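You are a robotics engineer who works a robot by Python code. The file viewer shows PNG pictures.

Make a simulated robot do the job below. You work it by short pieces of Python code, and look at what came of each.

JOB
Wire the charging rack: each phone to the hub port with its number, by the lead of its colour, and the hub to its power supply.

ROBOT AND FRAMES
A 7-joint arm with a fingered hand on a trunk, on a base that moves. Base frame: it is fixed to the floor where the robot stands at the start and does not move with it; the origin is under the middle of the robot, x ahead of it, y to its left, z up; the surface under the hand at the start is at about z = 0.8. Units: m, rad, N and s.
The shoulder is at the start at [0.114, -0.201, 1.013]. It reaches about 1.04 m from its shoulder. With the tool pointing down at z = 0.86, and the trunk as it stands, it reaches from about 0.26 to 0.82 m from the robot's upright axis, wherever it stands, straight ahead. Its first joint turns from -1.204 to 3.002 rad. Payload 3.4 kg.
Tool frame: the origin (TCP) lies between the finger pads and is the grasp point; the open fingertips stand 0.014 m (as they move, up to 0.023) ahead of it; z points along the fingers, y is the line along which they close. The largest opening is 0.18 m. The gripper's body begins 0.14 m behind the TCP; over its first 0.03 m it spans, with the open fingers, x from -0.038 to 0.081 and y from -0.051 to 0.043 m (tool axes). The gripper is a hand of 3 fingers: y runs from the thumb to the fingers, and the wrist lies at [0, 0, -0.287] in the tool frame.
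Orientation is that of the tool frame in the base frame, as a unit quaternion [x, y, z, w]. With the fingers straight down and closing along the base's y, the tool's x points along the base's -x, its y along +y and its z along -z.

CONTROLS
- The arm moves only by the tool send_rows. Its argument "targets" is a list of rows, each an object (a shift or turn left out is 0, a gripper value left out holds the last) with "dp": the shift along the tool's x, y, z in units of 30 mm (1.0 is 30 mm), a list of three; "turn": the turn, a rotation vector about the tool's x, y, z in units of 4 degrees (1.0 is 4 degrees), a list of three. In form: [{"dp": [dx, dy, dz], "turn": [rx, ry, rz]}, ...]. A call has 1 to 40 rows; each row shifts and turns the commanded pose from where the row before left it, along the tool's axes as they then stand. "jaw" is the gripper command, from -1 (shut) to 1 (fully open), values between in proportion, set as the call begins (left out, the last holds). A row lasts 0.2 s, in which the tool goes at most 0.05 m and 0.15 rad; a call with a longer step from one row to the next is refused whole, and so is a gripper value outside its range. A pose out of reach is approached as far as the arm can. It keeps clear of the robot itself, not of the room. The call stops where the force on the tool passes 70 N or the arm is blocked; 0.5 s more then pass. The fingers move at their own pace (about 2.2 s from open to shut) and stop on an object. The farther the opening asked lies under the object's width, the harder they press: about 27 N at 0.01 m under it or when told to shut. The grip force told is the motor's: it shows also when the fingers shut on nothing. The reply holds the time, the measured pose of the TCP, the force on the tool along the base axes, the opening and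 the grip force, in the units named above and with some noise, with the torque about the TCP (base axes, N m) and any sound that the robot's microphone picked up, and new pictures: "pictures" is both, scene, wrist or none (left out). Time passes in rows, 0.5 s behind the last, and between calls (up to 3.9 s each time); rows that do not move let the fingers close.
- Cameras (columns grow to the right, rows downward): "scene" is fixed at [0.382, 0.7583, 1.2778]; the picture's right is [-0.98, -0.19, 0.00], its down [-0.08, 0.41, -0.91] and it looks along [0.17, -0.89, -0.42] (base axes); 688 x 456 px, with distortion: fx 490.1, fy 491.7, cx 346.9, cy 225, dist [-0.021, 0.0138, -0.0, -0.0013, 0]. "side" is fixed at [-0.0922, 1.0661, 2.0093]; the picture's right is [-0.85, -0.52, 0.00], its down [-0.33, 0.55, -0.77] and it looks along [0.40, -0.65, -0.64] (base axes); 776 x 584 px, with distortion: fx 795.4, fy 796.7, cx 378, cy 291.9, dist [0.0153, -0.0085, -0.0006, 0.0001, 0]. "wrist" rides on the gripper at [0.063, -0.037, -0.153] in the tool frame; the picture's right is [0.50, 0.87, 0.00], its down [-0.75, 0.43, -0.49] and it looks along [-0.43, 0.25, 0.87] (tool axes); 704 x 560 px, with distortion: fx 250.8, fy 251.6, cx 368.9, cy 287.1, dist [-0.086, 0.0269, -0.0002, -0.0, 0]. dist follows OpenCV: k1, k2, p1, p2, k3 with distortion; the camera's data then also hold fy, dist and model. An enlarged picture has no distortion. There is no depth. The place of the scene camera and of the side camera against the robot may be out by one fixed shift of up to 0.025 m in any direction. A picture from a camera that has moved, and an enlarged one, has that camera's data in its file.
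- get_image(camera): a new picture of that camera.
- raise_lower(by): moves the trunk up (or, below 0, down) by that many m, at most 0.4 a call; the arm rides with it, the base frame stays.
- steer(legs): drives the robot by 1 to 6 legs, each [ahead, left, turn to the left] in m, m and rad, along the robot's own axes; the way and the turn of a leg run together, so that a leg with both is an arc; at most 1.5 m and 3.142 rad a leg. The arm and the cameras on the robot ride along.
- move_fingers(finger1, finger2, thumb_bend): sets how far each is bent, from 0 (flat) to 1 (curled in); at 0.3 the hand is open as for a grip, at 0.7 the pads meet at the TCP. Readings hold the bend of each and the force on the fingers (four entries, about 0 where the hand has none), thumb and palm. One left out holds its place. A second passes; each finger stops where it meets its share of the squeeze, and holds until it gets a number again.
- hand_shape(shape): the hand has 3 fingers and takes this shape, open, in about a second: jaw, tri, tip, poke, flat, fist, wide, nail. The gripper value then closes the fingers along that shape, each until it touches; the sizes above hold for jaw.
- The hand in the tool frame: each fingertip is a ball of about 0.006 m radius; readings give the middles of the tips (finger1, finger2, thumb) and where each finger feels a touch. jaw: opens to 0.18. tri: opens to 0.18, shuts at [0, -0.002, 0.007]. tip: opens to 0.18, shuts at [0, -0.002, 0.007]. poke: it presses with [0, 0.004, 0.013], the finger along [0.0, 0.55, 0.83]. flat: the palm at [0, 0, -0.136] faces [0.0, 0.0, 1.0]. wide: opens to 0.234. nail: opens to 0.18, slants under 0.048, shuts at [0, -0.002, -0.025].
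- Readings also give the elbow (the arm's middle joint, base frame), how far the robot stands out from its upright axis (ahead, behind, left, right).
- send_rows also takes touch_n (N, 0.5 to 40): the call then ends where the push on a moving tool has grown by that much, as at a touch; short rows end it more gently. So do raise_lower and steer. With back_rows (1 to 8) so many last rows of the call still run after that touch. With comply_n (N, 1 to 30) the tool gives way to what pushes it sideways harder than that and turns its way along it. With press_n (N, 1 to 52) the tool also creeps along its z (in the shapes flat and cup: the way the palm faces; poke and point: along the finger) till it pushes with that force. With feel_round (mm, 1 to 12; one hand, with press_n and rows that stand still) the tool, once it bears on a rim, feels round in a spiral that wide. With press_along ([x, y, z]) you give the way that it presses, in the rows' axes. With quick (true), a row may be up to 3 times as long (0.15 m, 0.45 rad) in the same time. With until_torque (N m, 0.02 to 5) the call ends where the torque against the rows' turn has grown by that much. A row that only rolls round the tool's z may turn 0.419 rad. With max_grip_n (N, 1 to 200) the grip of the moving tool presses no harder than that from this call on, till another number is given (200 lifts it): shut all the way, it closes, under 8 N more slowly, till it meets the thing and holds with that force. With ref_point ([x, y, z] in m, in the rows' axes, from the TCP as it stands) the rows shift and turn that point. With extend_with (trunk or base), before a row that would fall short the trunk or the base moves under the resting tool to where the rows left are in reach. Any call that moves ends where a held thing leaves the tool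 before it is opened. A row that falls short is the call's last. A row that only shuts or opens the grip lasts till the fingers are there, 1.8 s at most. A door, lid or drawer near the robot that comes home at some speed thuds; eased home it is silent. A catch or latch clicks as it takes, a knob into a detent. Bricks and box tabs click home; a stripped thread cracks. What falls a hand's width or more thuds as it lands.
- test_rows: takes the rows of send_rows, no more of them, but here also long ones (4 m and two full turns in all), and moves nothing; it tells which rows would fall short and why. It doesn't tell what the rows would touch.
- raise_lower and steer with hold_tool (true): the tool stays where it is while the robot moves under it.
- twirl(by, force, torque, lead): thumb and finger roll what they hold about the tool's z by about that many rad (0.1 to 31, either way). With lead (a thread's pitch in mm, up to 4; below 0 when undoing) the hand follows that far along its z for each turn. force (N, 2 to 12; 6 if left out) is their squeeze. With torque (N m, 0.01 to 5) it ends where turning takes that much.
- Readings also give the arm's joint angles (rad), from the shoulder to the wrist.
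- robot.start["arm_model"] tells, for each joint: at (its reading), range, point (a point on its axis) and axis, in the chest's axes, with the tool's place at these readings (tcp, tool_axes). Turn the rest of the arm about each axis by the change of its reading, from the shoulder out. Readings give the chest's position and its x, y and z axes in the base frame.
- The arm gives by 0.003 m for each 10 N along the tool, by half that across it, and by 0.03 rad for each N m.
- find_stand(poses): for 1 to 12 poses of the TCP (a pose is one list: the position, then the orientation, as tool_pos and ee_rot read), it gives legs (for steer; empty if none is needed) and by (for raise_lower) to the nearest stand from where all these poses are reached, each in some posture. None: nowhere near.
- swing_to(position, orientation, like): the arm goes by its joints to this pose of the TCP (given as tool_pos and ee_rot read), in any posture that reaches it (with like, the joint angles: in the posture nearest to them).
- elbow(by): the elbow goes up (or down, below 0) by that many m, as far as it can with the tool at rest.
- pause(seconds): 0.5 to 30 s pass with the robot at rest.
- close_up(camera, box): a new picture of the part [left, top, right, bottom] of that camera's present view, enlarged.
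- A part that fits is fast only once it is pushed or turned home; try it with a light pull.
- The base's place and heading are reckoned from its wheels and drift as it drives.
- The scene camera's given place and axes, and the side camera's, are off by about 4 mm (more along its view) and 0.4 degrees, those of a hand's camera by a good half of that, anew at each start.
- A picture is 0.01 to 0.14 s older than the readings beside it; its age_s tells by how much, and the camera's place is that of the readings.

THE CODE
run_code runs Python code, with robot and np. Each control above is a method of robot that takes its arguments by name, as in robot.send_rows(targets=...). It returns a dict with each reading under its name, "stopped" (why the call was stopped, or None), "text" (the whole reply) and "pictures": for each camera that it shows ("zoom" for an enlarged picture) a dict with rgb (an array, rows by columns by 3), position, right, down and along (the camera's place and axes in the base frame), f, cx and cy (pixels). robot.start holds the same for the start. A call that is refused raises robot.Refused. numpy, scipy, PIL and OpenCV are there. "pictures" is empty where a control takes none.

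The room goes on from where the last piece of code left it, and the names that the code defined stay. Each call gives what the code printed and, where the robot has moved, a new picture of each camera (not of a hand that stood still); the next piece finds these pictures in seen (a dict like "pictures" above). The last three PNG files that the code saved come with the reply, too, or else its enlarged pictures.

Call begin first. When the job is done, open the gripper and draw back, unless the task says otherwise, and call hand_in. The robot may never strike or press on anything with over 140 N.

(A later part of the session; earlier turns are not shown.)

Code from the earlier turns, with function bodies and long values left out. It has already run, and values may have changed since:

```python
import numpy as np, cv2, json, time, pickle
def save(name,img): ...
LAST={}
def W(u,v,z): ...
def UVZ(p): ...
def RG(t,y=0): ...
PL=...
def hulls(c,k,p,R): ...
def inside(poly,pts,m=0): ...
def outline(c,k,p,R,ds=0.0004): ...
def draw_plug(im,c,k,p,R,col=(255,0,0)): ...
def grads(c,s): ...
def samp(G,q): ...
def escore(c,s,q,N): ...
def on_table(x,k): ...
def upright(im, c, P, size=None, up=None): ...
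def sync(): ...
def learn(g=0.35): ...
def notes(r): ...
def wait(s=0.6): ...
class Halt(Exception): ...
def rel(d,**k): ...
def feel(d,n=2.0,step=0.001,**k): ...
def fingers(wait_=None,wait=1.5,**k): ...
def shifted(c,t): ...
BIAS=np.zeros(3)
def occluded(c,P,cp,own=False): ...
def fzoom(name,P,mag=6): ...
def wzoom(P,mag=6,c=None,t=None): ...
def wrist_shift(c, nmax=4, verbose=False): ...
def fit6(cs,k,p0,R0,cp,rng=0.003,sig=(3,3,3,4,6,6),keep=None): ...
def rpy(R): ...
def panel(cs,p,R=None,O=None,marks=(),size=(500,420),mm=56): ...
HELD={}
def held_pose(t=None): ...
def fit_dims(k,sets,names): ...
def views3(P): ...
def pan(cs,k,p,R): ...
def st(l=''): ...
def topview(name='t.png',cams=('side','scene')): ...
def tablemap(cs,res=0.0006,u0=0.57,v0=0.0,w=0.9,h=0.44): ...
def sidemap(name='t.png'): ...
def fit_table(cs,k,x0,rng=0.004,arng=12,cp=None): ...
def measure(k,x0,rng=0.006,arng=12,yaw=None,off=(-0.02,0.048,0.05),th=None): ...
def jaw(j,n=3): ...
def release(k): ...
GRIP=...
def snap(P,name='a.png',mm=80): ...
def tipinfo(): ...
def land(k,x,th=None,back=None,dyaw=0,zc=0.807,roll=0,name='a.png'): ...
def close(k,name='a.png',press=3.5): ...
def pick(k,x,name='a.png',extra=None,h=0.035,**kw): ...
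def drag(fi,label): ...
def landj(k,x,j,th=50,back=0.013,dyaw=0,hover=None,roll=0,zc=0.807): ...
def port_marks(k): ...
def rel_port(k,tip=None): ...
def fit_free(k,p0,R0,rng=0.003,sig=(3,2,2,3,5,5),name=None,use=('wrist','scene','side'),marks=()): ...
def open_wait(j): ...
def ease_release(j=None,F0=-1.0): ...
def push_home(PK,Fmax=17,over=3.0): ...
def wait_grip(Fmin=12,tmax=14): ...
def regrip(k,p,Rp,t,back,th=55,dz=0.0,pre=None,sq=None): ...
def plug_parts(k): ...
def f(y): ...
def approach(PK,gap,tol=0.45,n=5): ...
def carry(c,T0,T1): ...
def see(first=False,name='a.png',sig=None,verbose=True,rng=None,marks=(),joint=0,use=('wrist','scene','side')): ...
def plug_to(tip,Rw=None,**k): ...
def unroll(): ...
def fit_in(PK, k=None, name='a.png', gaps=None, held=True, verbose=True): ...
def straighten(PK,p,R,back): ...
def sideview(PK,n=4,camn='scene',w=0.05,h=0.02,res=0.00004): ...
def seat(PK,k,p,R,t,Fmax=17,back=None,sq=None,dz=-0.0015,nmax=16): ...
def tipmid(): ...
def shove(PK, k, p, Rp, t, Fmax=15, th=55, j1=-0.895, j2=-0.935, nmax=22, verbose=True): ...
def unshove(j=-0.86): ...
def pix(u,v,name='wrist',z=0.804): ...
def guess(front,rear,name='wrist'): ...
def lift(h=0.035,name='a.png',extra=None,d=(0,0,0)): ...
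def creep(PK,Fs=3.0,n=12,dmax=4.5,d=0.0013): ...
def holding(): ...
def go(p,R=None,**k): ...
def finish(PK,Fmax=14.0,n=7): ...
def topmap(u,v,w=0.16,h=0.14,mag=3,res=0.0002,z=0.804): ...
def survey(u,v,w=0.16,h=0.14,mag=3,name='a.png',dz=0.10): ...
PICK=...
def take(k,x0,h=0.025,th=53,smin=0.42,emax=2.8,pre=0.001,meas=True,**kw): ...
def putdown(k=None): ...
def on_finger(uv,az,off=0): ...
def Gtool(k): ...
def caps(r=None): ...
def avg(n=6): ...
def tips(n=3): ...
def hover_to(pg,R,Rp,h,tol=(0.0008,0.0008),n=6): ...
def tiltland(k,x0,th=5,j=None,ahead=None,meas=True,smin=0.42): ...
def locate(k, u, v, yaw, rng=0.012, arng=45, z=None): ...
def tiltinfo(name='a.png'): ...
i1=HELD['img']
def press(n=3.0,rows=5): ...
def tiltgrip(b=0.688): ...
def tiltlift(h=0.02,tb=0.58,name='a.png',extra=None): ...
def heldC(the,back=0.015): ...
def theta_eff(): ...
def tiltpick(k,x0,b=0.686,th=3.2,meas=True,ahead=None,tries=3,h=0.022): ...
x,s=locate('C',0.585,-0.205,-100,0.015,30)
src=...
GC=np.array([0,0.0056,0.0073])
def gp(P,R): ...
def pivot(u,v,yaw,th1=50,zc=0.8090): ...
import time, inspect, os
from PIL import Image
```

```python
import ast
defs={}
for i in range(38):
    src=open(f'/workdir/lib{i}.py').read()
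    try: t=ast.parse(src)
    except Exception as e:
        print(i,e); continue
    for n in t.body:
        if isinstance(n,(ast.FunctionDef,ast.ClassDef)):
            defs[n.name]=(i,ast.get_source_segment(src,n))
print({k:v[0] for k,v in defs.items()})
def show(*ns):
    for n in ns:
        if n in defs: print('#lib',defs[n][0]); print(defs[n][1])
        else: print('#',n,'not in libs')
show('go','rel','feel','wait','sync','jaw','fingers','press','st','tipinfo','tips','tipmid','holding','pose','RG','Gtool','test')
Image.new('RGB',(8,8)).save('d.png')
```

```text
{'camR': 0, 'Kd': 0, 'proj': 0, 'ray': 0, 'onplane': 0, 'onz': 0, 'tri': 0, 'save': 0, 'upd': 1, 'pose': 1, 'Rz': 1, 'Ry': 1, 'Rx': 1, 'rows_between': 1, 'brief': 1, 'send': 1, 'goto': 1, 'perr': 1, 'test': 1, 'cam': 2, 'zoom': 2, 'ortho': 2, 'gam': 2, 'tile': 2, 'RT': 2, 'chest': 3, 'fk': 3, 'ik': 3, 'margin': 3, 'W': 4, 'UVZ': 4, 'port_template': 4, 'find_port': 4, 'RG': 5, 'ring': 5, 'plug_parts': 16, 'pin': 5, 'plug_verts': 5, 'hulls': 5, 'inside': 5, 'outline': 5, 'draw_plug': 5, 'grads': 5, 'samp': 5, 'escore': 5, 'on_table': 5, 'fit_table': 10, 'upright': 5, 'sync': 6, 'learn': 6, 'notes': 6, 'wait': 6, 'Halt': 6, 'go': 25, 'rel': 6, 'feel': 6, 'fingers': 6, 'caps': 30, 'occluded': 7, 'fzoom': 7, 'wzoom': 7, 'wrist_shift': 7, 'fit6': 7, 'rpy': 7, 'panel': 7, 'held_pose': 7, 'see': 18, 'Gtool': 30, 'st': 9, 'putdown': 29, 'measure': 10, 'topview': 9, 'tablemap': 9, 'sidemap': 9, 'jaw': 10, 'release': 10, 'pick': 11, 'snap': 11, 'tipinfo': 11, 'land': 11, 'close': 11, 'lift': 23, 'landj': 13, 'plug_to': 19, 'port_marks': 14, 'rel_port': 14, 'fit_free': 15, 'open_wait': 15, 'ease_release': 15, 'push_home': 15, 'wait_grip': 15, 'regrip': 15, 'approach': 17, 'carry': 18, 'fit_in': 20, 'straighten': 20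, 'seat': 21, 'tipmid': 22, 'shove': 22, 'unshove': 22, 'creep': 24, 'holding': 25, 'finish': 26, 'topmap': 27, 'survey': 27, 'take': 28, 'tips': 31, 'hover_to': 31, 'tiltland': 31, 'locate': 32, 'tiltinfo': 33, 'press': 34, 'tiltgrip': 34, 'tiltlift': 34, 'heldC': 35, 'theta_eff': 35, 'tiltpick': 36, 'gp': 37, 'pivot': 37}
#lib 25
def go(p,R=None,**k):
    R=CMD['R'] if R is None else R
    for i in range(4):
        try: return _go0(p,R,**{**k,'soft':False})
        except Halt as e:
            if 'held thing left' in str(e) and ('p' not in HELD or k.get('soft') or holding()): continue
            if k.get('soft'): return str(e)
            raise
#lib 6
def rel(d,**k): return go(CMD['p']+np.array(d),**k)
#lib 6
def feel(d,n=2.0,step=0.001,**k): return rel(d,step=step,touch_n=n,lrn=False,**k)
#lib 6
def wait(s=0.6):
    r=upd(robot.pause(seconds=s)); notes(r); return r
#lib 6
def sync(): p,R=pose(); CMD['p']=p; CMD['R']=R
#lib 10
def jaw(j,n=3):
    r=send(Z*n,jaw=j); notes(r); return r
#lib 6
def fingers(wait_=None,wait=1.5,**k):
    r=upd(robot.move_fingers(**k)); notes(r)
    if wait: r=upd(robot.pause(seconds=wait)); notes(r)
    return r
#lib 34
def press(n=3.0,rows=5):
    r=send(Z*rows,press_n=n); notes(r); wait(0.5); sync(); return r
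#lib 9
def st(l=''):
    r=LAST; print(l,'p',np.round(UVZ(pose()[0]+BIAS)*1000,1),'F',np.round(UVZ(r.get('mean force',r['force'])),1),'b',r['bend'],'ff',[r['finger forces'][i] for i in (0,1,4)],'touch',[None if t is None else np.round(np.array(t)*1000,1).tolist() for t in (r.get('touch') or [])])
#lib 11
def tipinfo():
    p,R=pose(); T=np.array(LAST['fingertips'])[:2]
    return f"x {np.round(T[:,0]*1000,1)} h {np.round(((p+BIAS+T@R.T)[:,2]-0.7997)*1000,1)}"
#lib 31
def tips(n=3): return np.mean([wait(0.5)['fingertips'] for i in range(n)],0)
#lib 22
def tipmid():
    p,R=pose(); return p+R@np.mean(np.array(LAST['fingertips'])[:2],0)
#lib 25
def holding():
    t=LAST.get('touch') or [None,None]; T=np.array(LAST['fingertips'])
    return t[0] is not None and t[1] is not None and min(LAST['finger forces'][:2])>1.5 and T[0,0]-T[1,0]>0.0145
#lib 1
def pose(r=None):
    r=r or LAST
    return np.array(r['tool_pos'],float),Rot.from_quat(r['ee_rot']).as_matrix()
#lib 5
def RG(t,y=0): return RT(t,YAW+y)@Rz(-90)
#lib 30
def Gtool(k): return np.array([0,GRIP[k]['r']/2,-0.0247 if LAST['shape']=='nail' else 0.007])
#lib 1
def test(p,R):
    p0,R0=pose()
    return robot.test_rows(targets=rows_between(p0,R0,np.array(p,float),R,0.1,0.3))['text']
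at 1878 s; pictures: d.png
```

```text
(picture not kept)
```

```python
show('measure','locate','guess','fit_table','fit_free','landj','take','lift','putdown','tiltland','tiltinfo','tiltgrip','tiltlift','tiltpick','pivot','gp','heldC','theta_eff')
Image.new('RGB',(8,8)).save('d.png')
```

```text
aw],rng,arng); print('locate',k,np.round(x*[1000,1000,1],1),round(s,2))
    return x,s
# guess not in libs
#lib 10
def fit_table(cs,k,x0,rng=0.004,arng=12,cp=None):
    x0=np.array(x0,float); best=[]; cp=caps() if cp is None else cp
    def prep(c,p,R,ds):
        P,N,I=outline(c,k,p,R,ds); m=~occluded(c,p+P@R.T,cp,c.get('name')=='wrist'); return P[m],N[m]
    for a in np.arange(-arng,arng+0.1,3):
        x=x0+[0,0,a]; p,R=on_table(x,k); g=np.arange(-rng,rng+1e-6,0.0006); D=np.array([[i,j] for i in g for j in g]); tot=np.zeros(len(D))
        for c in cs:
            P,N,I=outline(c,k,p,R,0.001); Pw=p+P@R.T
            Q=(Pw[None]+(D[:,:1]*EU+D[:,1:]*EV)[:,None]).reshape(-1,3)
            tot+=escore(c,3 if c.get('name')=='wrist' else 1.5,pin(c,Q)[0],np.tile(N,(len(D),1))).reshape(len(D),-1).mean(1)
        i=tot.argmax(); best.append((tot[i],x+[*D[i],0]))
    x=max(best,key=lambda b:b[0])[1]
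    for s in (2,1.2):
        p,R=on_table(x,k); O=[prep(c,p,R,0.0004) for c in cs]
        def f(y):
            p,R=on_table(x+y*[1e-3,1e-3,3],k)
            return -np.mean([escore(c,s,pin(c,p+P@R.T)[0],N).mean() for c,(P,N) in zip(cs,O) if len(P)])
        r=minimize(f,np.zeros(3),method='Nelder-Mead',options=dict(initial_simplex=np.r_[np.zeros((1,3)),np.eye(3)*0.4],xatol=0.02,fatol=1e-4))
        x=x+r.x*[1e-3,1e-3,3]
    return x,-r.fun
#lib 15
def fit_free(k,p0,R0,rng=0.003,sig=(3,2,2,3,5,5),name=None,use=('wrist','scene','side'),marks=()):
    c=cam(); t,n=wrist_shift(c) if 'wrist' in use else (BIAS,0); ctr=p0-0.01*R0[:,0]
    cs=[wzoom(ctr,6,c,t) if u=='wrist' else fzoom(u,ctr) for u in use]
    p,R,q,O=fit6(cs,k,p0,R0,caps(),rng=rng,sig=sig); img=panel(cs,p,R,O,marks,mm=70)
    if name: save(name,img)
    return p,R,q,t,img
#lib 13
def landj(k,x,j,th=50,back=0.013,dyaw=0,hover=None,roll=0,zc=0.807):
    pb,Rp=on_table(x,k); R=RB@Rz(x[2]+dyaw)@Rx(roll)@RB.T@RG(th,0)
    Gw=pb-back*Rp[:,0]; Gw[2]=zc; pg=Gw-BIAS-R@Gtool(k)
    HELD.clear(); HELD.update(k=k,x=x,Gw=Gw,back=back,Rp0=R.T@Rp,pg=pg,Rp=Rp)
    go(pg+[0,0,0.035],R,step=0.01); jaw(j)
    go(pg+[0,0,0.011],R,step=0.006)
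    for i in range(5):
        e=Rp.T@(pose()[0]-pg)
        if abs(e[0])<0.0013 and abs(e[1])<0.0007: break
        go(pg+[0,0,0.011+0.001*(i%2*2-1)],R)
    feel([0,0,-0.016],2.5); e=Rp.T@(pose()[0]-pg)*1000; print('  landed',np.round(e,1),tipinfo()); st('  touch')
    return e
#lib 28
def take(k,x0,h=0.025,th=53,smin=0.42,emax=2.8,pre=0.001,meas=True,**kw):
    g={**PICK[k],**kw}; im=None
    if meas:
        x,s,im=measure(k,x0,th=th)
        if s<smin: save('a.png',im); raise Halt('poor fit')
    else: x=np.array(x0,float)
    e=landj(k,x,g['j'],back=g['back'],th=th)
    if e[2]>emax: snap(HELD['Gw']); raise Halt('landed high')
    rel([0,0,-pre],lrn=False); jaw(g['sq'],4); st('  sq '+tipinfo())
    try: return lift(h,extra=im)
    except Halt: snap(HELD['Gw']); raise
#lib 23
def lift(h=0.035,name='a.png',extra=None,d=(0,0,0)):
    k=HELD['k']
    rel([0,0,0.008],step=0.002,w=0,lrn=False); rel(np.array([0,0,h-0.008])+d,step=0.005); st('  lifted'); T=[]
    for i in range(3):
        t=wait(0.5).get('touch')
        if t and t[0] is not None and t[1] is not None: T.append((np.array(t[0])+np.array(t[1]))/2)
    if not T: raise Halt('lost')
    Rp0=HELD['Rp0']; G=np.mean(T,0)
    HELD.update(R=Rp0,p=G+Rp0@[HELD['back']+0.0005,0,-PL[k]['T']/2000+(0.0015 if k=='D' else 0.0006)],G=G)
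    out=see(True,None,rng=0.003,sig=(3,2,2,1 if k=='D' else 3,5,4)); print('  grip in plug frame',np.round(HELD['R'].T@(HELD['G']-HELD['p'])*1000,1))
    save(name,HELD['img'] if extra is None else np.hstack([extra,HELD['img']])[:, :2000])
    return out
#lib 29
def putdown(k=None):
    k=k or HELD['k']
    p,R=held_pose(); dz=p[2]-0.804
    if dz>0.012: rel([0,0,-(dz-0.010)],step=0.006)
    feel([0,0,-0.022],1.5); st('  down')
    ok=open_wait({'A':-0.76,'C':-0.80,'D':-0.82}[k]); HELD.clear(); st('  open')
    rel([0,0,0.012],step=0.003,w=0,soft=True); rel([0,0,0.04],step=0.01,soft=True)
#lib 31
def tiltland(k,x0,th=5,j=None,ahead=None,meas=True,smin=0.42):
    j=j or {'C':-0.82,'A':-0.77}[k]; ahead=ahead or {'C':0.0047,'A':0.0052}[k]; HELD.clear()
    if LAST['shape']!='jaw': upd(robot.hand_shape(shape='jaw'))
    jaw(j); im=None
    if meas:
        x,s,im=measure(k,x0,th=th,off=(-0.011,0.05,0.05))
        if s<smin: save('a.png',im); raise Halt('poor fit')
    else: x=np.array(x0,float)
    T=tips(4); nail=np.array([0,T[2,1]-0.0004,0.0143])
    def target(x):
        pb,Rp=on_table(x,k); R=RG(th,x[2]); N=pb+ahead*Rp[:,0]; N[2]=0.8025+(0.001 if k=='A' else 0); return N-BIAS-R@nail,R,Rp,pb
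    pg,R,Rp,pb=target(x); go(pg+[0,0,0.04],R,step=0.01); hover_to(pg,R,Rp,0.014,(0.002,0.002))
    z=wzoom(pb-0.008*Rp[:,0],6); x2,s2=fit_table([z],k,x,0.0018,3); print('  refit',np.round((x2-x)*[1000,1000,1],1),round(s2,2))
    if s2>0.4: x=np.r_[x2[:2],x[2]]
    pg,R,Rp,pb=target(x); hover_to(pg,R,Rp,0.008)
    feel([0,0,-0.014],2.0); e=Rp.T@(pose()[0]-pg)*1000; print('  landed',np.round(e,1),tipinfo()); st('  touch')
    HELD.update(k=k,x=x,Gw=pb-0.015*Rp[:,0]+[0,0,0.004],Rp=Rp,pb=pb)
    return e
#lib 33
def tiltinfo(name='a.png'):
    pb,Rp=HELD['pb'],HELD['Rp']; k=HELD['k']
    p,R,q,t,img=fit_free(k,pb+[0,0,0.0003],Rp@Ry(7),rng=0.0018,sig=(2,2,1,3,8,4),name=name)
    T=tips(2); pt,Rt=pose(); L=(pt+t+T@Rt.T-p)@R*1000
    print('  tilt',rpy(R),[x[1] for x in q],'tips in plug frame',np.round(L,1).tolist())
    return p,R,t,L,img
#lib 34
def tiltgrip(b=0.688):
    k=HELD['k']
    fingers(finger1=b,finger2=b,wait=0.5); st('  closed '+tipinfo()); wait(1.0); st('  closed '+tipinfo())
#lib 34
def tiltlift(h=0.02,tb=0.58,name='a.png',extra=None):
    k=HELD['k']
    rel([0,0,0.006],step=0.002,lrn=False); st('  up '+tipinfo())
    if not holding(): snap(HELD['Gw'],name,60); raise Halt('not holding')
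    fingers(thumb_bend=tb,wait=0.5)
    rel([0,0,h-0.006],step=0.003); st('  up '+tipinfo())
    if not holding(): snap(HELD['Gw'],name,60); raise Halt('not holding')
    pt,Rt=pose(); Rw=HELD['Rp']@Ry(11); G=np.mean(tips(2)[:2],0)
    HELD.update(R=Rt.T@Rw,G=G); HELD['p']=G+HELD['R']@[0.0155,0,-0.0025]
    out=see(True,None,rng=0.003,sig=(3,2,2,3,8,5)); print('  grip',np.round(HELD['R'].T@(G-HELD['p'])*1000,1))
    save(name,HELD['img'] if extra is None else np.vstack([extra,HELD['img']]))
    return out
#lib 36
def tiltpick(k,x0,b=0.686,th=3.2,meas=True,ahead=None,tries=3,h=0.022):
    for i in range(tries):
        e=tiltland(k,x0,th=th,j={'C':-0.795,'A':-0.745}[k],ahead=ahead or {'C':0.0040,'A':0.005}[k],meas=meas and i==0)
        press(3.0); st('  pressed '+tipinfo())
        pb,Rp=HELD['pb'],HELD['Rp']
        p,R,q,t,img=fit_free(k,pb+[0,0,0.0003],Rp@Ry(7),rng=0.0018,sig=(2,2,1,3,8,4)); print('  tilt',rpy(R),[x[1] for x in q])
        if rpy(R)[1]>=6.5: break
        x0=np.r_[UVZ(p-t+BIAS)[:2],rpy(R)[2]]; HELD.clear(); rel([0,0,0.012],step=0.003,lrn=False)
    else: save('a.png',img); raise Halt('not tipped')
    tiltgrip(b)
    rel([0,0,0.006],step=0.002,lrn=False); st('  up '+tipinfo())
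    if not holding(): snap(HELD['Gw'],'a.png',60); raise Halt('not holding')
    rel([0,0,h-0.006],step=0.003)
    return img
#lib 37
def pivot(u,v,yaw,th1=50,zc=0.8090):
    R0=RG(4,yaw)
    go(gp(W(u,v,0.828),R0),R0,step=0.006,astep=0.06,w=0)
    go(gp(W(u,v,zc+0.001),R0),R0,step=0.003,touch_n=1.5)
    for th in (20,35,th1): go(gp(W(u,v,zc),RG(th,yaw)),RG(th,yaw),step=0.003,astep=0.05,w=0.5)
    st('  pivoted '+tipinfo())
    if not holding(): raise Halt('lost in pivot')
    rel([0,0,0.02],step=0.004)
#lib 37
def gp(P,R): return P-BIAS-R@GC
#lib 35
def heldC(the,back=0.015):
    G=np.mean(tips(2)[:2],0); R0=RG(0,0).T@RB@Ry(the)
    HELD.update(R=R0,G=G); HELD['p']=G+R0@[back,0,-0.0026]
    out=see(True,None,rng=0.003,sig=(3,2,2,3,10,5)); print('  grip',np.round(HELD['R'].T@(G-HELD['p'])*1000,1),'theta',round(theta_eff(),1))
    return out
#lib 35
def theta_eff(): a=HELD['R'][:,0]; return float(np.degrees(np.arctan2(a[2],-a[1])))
at 1878 s; pictures: d.png
```

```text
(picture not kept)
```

```python
show('see','plug_to','approach','creep','fit_in','straighten','push_home','finish','wait_grip','regrip','shove','unshove','ease_release','open_wait','rel_port','port_marks','sideview')
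Image.new('RGB',(8,8)).save('d.png')
```

```text
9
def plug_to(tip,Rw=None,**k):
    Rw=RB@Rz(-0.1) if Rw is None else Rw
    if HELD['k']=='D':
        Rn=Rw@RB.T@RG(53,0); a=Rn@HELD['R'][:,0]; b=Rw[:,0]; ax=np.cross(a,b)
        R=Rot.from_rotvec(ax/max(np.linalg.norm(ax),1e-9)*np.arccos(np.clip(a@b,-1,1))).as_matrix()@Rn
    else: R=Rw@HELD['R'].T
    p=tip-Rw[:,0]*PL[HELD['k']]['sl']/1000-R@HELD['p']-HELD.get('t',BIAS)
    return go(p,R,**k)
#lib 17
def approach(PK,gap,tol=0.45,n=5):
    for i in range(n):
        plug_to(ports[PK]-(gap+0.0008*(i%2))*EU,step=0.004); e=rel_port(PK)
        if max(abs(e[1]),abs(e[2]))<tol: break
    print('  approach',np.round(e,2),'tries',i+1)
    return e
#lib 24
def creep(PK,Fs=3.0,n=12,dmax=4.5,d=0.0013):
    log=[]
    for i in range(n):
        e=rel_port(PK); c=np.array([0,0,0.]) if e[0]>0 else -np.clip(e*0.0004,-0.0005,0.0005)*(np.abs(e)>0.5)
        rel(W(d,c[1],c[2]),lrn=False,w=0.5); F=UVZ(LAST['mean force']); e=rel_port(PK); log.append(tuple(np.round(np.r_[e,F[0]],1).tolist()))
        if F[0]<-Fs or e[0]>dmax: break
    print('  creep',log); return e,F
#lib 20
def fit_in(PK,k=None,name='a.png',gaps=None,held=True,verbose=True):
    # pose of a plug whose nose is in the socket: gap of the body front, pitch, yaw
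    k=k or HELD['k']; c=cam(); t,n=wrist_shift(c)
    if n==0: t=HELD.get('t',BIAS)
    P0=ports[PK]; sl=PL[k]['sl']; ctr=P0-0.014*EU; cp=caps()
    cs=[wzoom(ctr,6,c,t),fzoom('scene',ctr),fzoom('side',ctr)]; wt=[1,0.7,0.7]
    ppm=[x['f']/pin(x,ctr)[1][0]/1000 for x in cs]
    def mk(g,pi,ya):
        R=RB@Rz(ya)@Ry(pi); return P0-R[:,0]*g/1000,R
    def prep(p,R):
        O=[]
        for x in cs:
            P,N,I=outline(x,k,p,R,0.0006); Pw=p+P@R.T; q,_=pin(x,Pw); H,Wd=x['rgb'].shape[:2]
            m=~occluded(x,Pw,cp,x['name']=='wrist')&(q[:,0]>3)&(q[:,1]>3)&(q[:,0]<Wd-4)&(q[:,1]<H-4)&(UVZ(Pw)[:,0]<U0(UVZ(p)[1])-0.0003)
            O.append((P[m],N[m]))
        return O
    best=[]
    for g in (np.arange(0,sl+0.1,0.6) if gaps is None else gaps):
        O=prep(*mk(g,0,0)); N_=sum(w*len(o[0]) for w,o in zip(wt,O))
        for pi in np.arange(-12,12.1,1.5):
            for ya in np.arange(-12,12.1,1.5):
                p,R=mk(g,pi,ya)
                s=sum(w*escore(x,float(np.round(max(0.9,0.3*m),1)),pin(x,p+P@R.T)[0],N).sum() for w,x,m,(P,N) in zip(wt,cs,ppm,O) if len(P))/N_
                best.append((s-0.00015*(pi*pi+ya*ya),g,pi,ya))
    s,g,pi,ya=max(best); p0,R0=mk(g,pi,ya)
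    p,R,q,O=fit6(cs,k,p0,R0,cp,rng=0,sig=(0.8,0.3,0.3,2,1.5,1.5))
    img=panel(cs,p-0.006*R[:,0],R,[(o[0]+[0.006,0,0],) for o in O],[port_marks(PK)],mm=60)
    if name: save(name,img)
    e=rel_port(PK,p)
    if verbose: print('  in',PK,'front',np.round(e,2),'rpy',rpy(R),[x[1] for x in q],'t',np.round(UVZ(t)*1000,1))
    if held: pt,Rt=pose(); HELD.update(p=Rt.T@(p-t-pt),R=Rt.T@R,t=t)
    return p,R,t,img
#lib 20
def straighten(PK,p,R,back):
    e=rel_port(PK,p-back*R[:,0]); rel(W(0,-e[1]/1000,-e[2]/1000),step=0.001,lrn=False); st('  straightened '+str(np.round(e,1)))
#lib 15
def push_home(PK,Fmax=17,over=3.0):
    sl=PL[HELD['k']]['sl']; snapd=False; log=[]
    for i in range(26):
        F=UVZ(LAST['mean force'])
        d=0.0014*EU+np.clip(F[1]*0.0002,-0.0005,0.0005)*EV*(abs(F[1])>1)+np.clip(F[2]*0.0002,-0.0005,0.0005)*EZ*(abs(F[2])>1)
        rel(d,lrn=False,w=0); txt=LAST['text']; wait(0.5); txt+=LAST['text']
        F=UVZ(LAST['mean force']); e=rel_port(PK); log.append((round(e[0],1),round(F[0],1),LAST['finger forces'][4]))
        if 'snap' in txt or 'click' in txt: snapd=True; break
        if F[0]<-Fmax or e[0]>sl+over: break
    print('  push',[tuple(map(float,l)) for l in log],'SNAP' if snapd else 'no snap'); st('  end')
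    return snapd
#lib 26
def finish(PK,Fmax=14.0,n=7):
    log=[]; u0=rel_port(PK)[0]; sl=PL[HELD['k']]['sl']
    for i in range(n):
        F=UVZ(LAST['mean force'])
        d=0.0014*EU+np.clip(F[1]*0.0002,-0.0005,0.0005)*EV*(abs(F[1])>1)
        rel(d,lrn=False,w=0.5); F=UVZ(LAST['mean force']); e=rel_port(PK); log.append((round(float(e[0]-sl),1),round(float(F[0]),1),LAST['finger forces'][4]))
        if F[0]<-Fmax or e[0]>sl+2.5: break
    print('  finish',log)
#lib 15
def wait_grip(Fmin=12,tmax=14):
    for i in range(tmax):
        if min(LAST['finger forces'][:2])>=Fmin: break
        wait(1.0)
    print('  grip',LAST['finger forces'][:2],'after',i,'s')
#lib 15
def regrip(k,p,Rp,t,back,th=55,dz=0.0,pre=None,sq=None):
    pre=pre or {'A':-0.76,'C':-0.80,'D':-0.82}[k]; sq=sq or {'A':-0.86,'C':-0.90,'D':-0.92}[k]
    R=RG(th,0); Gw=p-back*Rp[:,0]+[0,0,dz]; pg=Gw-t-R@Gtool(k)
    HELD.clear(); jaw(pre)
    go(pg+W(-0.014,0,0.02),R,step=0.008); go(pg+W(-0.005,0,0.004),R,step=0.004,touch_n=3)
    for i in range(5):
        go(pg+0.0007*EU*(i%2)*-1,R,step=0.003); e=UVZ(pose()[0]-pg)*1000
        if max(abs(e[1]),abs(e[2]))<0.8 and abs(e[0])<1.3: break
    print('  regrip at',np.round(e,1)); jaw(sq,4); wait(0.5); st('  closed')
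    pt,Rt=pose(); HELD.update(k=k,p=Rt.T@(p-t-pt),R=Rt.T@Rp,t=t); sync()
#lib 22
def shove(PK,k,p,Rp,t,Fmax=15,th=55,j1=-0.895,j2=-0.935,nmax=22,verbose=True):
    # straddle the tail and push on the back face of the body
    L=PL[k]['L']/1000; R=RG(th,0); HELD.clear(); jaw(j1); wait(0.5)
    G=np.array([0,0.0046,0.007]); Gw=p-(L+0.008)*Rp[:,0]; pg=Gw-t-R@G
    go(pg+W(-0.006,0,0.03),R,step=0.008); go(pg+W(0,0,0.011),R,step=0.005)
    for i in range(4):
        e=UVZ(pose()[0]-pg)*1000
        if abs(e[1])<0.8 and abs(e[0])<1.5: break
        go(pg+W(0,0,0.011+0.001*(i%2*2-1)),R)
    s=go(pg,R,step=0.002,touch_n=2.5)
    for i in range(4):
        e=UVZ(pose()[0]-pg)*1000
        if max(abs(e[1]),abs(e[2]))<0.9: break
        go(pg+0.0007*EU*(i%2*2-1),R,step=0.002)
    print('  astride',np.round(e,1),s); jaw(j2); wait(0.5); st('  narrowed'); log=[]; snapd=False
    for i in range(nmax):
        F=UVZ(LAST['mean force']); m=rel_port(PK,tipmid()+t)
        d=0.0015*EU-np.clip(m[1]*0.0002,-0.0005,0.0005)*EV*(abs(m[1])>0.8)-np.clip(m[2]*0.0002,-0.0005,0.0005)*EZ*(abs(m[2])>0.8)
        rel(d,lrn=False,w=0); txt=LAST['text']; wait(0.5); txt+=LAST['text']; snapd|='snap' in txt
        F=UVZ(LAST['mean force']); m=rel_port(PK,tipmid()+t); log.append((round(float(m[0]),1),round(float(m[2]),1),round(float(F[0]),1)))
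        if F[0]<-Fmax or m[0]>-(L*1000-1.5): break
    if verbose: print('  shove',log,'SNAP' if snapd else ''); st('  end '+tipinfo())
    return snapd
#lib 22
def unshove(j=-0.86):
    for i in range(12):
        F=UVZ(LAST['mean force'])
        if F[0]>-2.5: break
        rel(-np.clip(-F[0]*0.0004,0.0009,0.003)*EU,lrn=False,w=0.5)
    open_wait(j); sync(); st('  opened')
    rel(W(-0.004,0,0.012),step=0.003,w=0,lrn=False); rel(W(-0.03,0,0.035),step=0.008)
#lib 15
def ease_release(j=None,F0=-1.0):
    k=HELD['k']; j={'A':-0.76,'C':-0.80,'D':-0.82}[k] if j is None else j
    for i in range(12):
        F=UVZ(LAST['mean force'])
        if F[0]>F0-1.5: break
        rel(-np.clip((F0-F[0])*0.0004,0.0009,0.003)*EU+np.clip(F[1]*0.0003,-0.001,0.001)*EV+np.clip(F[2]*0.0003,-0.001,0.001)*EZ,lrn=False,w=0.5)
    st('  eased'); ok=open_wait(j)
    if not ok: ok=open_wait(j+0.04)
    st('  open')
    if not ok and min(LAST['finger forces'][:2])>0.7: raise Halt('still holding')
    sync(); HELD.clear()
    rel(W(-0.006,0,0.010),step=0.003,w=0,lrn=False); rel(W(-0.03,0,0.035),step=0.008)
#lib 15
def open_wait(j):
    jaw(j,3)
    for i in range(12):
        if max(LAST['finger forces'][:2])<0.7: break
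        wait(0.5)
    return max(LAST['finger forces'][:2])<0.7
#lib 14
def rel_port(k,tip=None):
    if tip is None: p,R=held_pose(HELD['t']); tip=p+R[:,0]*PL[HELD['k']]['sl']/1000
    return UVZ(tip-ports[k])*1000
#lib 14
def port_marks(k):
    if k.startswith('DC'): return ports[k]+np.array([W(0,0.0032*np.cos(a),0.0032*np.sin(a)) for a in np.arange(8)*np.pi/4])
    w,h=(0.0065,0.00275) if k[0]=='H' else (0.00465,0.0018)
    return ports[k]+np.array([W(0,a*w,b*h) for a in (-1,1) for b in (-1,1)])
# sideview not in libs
at 1878 s; pictures: d.png
```

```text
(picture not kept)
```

```python
show('measure','locate','see','send','goto','hover_to','learn','notes','plug_parts','held_pose','snap','survey','topmap','sidemap','caps','fit6','wrist_shift')
print(PL,PICK,GRIP,GC,BIAS)
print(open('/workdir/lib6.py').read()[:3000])
Image.new('RGB',(8,8)).save('d.png')
```

```text
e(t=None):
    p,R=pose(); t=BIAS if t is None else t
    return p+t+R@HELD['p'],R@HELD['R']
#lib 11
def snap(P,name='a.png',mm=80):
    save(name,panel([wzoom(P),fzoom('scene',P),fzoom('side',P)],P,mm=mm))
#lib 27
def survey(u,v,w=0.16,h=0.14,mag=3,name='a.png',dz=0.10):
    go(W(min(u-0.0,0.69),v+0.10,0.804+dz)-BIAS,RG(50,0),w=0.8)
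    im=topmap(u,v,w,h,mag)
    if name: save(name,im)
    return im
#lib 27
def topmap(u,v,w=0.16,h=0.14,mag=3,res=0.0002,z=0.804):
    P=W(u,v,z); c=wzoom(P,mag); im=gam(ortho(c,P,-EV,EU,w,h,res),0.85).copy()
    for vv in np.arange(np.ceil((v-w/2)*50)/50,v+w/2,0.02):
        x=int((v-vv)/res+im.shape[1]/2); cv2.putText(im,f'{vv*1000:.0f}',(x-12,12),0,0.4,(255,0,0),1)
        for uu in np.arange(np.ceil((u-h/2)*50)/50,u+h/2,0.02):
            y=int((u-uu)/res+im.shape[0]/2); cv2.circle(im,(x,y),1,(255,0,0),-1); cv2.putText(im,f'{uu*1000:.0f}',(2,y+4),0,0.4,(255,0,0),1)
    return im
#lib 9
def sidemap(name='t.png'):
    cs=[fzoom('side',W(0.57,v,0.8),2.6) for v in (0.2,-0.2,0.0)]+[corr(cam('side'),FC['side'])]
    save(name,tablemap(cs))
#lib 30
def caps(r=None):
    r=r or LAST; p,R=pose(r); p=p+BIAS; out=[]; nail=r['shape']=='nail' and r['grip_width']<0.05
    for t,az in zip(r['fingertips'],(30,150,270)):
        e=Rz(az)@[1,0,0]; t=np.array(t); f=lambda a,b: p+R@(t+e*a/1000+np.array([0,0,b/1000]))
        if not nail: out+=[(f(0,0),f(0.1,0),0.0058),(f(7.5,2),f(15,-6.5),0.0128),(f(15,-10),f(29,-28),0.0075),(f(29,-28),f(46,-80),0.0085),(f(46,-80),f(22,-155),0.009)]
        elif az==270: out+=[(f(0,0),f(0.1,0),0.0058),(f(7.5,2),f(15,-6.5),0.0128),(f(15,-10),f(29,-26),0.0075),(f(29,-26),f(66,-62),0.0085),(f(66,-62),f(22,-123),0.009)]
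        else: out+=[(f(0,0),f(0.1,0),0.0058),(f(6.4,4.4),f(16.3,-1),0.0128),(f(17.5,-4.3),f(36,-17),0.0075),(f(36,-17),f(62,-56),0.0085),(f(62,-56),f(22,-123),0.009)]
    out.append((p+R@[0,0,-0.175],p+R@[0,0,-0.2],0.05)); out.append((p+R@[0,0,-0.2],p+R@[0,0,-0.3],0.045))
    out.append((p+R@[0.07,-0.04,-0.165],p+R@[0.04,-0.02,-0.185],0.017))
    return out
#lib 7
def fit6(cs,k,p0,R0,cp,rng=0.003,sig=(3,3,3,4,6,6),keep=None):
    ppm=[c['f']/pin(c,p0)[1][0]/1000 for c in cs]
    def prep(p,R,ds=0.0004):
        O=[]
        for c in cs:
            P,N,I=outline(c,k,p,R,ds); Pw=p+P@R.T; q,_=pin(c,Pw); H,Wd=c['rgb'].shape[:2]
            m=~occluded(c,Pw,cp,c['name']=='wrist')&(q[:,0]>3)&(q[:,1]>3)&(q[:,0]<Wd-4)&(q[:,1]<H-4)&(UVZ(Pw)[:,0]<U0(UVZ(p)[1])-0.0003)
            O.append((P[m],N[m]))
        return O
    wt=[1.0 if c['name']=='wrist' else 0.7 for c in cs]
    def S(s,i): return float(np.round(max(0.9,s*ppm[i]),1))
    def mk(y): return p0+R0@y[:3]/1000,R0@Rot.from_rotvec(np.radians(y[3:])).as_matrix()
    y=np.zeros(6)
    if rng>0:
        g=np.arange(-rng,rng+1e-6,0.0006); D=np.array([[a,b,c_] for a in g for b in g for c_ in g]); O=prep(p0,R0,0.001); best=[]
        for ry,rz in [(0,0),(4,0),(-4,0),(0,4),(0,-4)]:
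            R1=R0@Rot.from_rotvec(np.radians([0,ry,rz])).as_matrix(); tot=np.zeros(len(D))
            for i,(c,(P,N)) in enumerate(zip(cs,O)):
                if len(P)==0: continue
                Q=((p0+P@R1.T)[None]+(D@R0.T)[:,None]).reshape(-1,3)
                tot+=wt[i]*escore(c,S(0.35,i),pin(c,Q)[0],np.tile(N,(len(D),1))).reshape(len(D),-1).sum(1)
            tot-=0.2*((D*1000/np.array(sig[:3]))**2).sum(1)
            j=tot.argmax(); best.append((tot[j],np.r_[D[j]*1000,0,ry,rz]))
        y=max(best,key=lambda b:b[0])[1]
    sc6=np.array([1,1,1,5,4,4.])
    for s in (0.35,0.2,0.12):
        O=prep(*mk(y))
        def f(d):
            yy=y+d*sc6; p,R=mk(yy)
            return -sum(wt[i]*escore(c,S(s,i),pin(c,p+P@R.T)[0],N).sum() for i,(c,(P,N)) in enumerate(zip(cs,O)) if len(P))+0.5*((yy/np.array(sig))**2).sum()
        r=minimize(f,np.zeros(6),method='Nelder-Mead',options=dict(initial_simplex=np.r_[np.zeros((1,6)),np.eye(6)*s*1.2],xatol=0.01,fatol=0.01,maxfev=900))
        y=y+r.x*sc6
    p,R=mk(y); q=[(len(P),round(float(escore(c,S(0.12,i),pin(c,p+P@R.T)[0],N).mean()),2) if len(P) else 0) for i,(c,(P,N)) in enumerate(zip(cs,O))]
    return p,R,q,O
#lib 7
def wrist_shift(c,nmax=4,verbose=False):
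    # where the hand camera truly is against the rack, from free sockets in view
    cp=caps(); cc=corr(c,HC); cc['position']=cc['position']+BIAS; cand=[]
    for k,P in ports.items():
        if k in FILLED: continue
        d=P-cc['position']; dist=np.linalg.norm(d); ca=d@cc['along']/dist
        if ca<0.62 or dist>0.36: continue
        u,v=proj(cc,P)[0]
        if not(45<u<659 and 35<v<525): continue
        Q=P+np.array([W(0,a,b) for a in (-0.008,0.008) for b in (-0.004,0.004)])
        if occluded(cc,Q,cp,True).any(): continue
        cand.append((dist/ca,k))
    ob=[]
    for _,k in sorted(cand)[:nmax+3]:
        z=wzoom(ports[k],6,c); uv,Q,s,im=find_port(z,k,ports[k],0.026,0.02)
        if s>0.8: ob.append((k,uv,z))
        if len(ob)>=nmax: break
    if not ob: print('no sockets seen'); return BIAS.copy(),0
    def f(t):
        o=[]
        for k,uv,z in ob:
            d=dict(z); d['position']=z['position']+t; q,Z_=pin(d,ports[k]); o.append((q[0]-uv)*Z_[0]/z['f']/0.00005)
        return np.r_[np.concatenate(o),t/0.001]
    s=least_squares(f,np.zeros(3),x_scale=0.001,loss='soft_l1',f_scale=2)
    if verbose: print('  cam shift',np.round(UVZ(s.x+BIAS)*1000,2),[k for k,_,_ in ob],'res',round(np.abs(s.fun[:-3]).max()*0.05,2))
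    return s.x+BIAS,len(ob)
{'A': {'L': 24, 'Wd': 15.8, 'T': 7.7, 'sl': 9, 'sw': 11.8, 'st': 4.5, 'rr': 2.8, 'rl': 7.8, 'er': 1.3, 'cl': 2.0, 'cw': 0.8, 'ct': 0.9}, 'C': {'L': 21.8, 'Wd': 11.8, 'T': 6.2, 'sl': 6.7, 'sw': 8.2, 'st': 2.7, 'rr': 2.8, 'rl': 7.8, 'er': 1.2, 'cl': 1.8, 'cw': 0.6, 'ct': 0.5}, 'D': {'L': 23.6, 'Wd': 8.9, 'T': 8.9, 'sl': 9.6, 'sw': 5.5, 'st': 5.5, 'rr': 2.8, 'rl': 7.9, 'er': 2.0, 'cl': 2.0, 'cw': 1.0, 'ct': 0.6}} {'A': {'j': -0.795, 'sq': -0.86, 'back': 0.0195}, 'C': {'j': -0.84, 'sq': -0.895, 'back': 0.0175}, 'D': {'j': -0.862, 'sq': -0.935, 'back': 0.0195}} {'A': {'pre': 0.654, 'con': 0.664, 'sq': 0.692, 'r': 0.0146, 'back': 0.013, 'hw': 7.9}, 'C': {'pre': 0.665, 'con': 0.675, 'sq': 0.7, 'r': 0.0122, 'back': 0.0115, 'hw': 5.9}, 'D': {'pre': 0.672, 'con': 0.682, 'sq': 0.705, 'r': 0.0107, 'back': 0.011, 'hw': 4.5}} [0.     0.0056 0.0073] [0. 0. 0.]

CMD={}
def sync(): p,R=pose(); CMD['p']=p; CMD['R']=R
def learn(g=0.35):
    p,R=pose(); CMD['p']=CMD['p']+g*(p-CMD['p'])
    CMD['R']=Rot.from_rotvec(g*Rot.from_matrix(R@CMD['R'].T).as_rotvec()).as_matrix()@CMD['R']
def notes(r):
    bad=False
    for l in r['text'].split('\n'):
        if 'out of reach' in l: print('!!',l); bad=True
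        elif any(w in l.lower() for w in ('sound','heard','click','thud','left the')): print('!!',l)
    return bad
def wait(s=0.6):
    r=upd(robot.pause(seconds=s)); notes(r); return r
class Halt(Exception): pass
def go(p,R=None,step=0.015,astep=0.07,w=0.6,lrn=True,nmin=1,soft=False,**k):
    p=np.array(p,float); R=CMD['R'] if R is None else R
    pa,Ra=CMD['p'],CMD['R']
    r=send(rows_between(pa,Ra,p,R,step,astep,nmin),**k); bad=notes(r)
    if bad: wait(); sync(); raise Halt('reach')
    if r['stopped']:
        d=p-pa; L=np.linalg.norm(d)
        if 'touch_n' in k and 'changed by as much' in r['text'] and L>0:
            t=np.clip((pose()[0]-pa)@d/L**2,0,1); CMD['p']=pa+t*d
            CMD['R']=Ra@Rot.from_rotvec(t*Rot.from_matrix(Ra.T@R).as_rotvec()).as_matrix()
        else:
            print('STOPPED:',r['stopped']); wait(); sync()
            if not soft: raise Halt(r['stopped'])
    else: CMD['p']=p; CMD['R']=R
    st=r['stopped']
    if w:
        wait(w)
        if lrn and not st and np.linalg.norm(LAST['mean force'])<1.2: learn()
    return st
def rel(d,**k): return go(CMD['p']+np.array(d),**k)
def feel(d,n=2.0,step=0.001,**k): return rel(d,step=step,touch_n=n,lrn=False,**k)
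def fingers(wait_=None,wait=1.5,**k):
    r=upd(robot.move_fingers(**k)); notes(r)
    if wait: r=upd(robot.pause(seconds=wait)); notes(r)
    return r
at 1878 s; pictures: d.png
```

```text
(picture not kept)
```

```python
show('measure','locate','hover_to','see')
HELD.clear(); sync(); rel([0,0,0.04],soft=True); rel([0,0,0.03],soft=True)
for b in (0.68,0.66,0.64,0.62,0.58,0.5,0.4):
    fingers(thumb_bend=b,wait=0.6); print(b,np.round(np.array(LAST['fingertips'][2])*1000,1))
jaw(-0.7,5)
survey(0.62,-0.16,0.22,0.2,2.2);
```

```text
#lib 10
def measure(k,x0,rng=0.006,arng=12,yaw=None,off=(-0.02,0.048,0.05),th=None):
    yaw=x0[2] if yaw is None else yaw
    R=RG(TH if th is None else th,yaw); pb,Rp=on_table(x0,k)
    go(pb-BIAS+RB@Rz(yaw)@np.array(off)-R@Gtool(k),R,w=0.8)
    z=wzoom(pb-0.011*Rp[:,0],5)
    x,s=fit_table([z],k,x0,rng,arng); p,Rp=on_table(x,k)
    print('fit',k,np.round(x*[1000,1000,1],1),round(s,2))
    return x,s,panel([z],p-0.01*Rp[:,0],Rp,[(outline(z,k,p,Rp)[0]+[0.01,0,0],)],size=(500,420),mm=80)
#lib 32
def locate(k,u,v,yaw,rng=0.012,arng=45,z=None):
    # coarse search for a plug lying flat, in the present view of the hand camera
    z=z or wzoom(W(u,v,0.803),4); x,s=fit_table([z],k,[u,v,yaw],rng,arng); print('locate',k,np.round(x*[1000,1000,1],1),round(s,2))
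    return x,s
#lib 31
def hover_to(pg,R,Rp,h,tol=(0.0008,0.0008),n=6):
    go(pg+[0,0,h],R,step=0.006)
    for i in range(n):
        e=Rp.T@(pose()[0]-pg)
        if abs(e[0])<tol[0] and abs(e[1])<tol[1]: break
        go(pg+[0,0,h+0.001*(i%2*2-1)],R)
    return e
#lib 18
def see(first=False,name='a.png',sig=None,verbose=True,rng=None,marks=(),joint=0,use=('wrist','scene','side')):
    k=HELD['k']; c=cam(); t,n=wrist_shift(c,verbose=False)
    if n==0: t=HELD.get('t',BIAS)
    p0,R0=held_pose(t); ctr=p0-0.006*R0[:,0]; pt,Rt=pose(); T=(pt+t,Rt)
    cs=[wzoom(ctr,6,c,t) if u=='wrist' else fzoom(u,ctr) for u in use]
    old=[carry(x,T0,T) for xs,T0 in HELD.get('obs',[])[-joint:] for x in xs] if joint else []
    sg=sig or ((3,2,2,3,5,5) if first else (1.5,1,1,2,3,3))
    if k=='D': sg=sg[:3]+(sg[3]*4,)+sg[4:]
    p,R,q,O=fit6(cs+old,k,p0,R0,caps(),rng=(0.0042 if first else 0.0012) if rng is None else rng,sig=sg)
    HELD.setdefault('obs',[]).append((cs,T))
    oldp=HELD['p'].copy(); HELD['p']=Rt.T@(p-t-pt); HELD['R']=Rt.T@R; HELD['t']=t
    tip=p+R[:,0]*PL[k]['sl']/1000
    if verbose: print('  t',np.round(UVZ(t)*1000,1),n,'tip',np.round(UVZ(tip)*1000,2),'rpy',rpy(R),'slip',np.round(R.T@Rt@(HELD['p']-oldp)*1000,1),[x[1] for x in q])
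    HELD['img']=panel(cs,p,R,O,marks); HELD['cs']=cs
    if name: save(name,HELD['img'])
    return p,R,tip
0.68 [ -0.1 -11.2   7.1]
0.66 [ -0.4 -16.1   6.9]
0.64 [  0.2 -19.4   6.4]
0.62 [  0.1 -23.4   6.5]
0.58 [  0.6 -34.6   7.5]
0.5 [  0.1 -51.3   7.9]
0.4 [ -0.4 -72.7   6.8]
at 1898 s; pictures: scene, wrist, side, a.png
```

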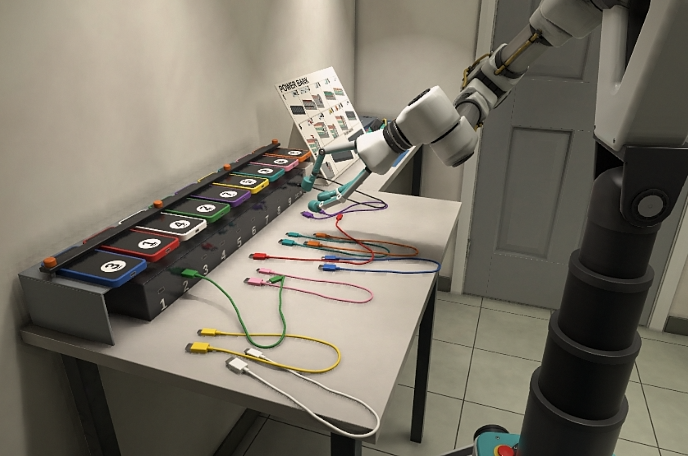

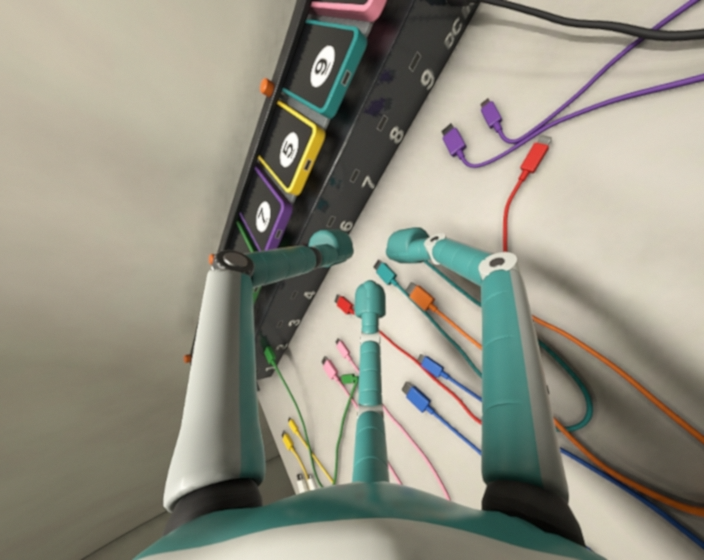

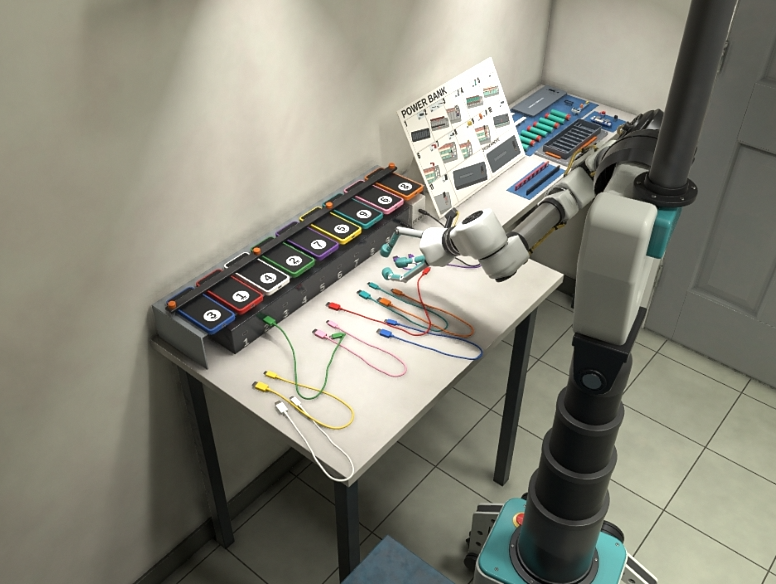

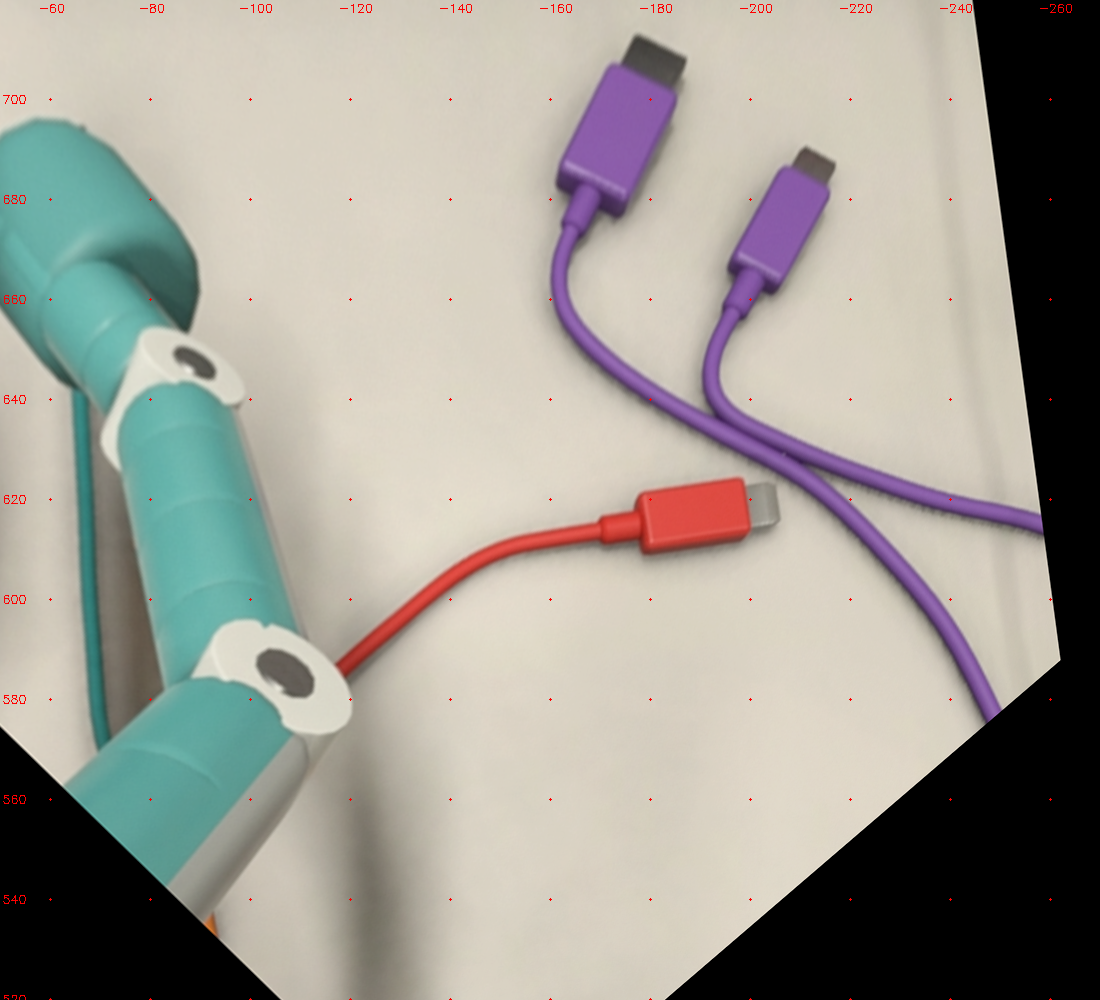

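```python
src='''
def tippick(x0,j=-0.815,ahead=0.0052,b=0.686,th=3.2,meas=True,tries=3,h=0.022,win=(14.3,19.2),tb=0.58,mint=6.5):
    k='C'
    for i in range(tries):
        e=tiltland(k,x0,th=th,j=j,ahead=ahead,meas=meas and i==0)
        press(3.0); st('  pressed '+tipinfo())
        p,R,t,L,img=tiltinfo(None); bk=-L[:2,0].mean()
        if rpy(R)[1]>=mint and win[0]<bk<win[1]: break
        x0=np.r_[UVZ(p-t+BIAS)[:2],rpy(R)[2]]; HELD.clear(); rel([0,0,0.012],step=0.003,lrn=False)
    else: save('a.png',img); raise Halt('not tipped')
    tiltgrip(b)
    return tiltlift(h,tb,extra=img)
'''
open('/workdir/lib38.py','w').write(src); exec(src)
x,s=locate('C',0.619,-0.199,-81,0.005,12)
tippick(x);
```

```text
locate C [ 618.7 -199.3  -81.1] 0.62
fit C [ 620.2 -198.4  -81.3] 0.63
  refit [-1.3 -1.   0.1] 0.59
  landed [0.5 1.9 1.5] x [ 13.2 -12.3] h [10.8 10.8]
  touch p [ 619.3 -189.9  817.5] F [ 0.1 -0.   0.9] b [0.66, 0.66, 0.66] ff [0.1, 0.0, 0.4] touch [None, None, [-0.4, -13.5, 13.5]]
  pressed x [ 13.2 -12.3] h [7.4 7.4] p [ 618.8 -188.4  814.1] F [-0.6 -0.5  2.9] b [0.66, 0.66, 0.66] ff [0.1, 0.3, 2.8] touch [None, None, [-0.6, -11.5, 11.3]]
  tilt [ -0.5  13.4 -83.4] [0.56, 0.55, 0.6] tips in plug frame [[-18.6, -13.3, 0.5], [-19.4, 12.2, 0.5], [1.1, 0.5, 7.0]]
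  closed x [  8.7 -11.8] h [6.6 8. ] p [ 618.6 -188.3  813.8] F [-0.8  0.1  1.4] b [0.68, 0.67, 0.66] ff [5.4, 4.3, 1.6] touch [[4.9, 5.9, 7.4], [-6.8, 6.0, 6.7], [0.4, -12.0, 10.3]]
  closed x [  8.7 -11.8] h [6.6 8. ] p [ 618.7 -188.3  813.8] F [-0.5 -0.1  1.2] b [0.68, 0.67, 0.66] ff [5.3, 4.3, 1.6] touch [[5.4, 5.8, 7.1], [-7.0, 5.8, 5.8], [0.0, -11.8, 9.8]]
  up x [12.2 -8.7] h [11.1 11.9] p [ 619.1 -190.   819.7] F [-0.  -0.2  0.3] b [0.67, 0.68, 0.66] ff [3.4, 3.3, 0.3] touch [[6.7, 4.6, 7.9], [-4.7, 4.8, 8.4], [-0.1, -11.5, 12.5]]
  up x [11.8 -8.7] h [28.  28.1] p [ 618.1 -189.3  835.9] F [ 0.2  0.2 -0. ] b [0.67, 0.68, 0.56] ff [4.3, 4.2, 0.0] touch [[8.0, 4.2, 7.3], [-4.0, 5.2, 7.8], None]
  t [ 0.6 -1.2  0.1] 4 tip [ 622.16 -206.89  823.8 ] rpy [ -0.4   7.6 -77.9] slip [-0.8  2.1  2.1] [0.57, 0.58, 0.58]
  grip [-14.5  -1.3   1.3]
at 1933 s; pictures: scene, wrist, side, a.png
```

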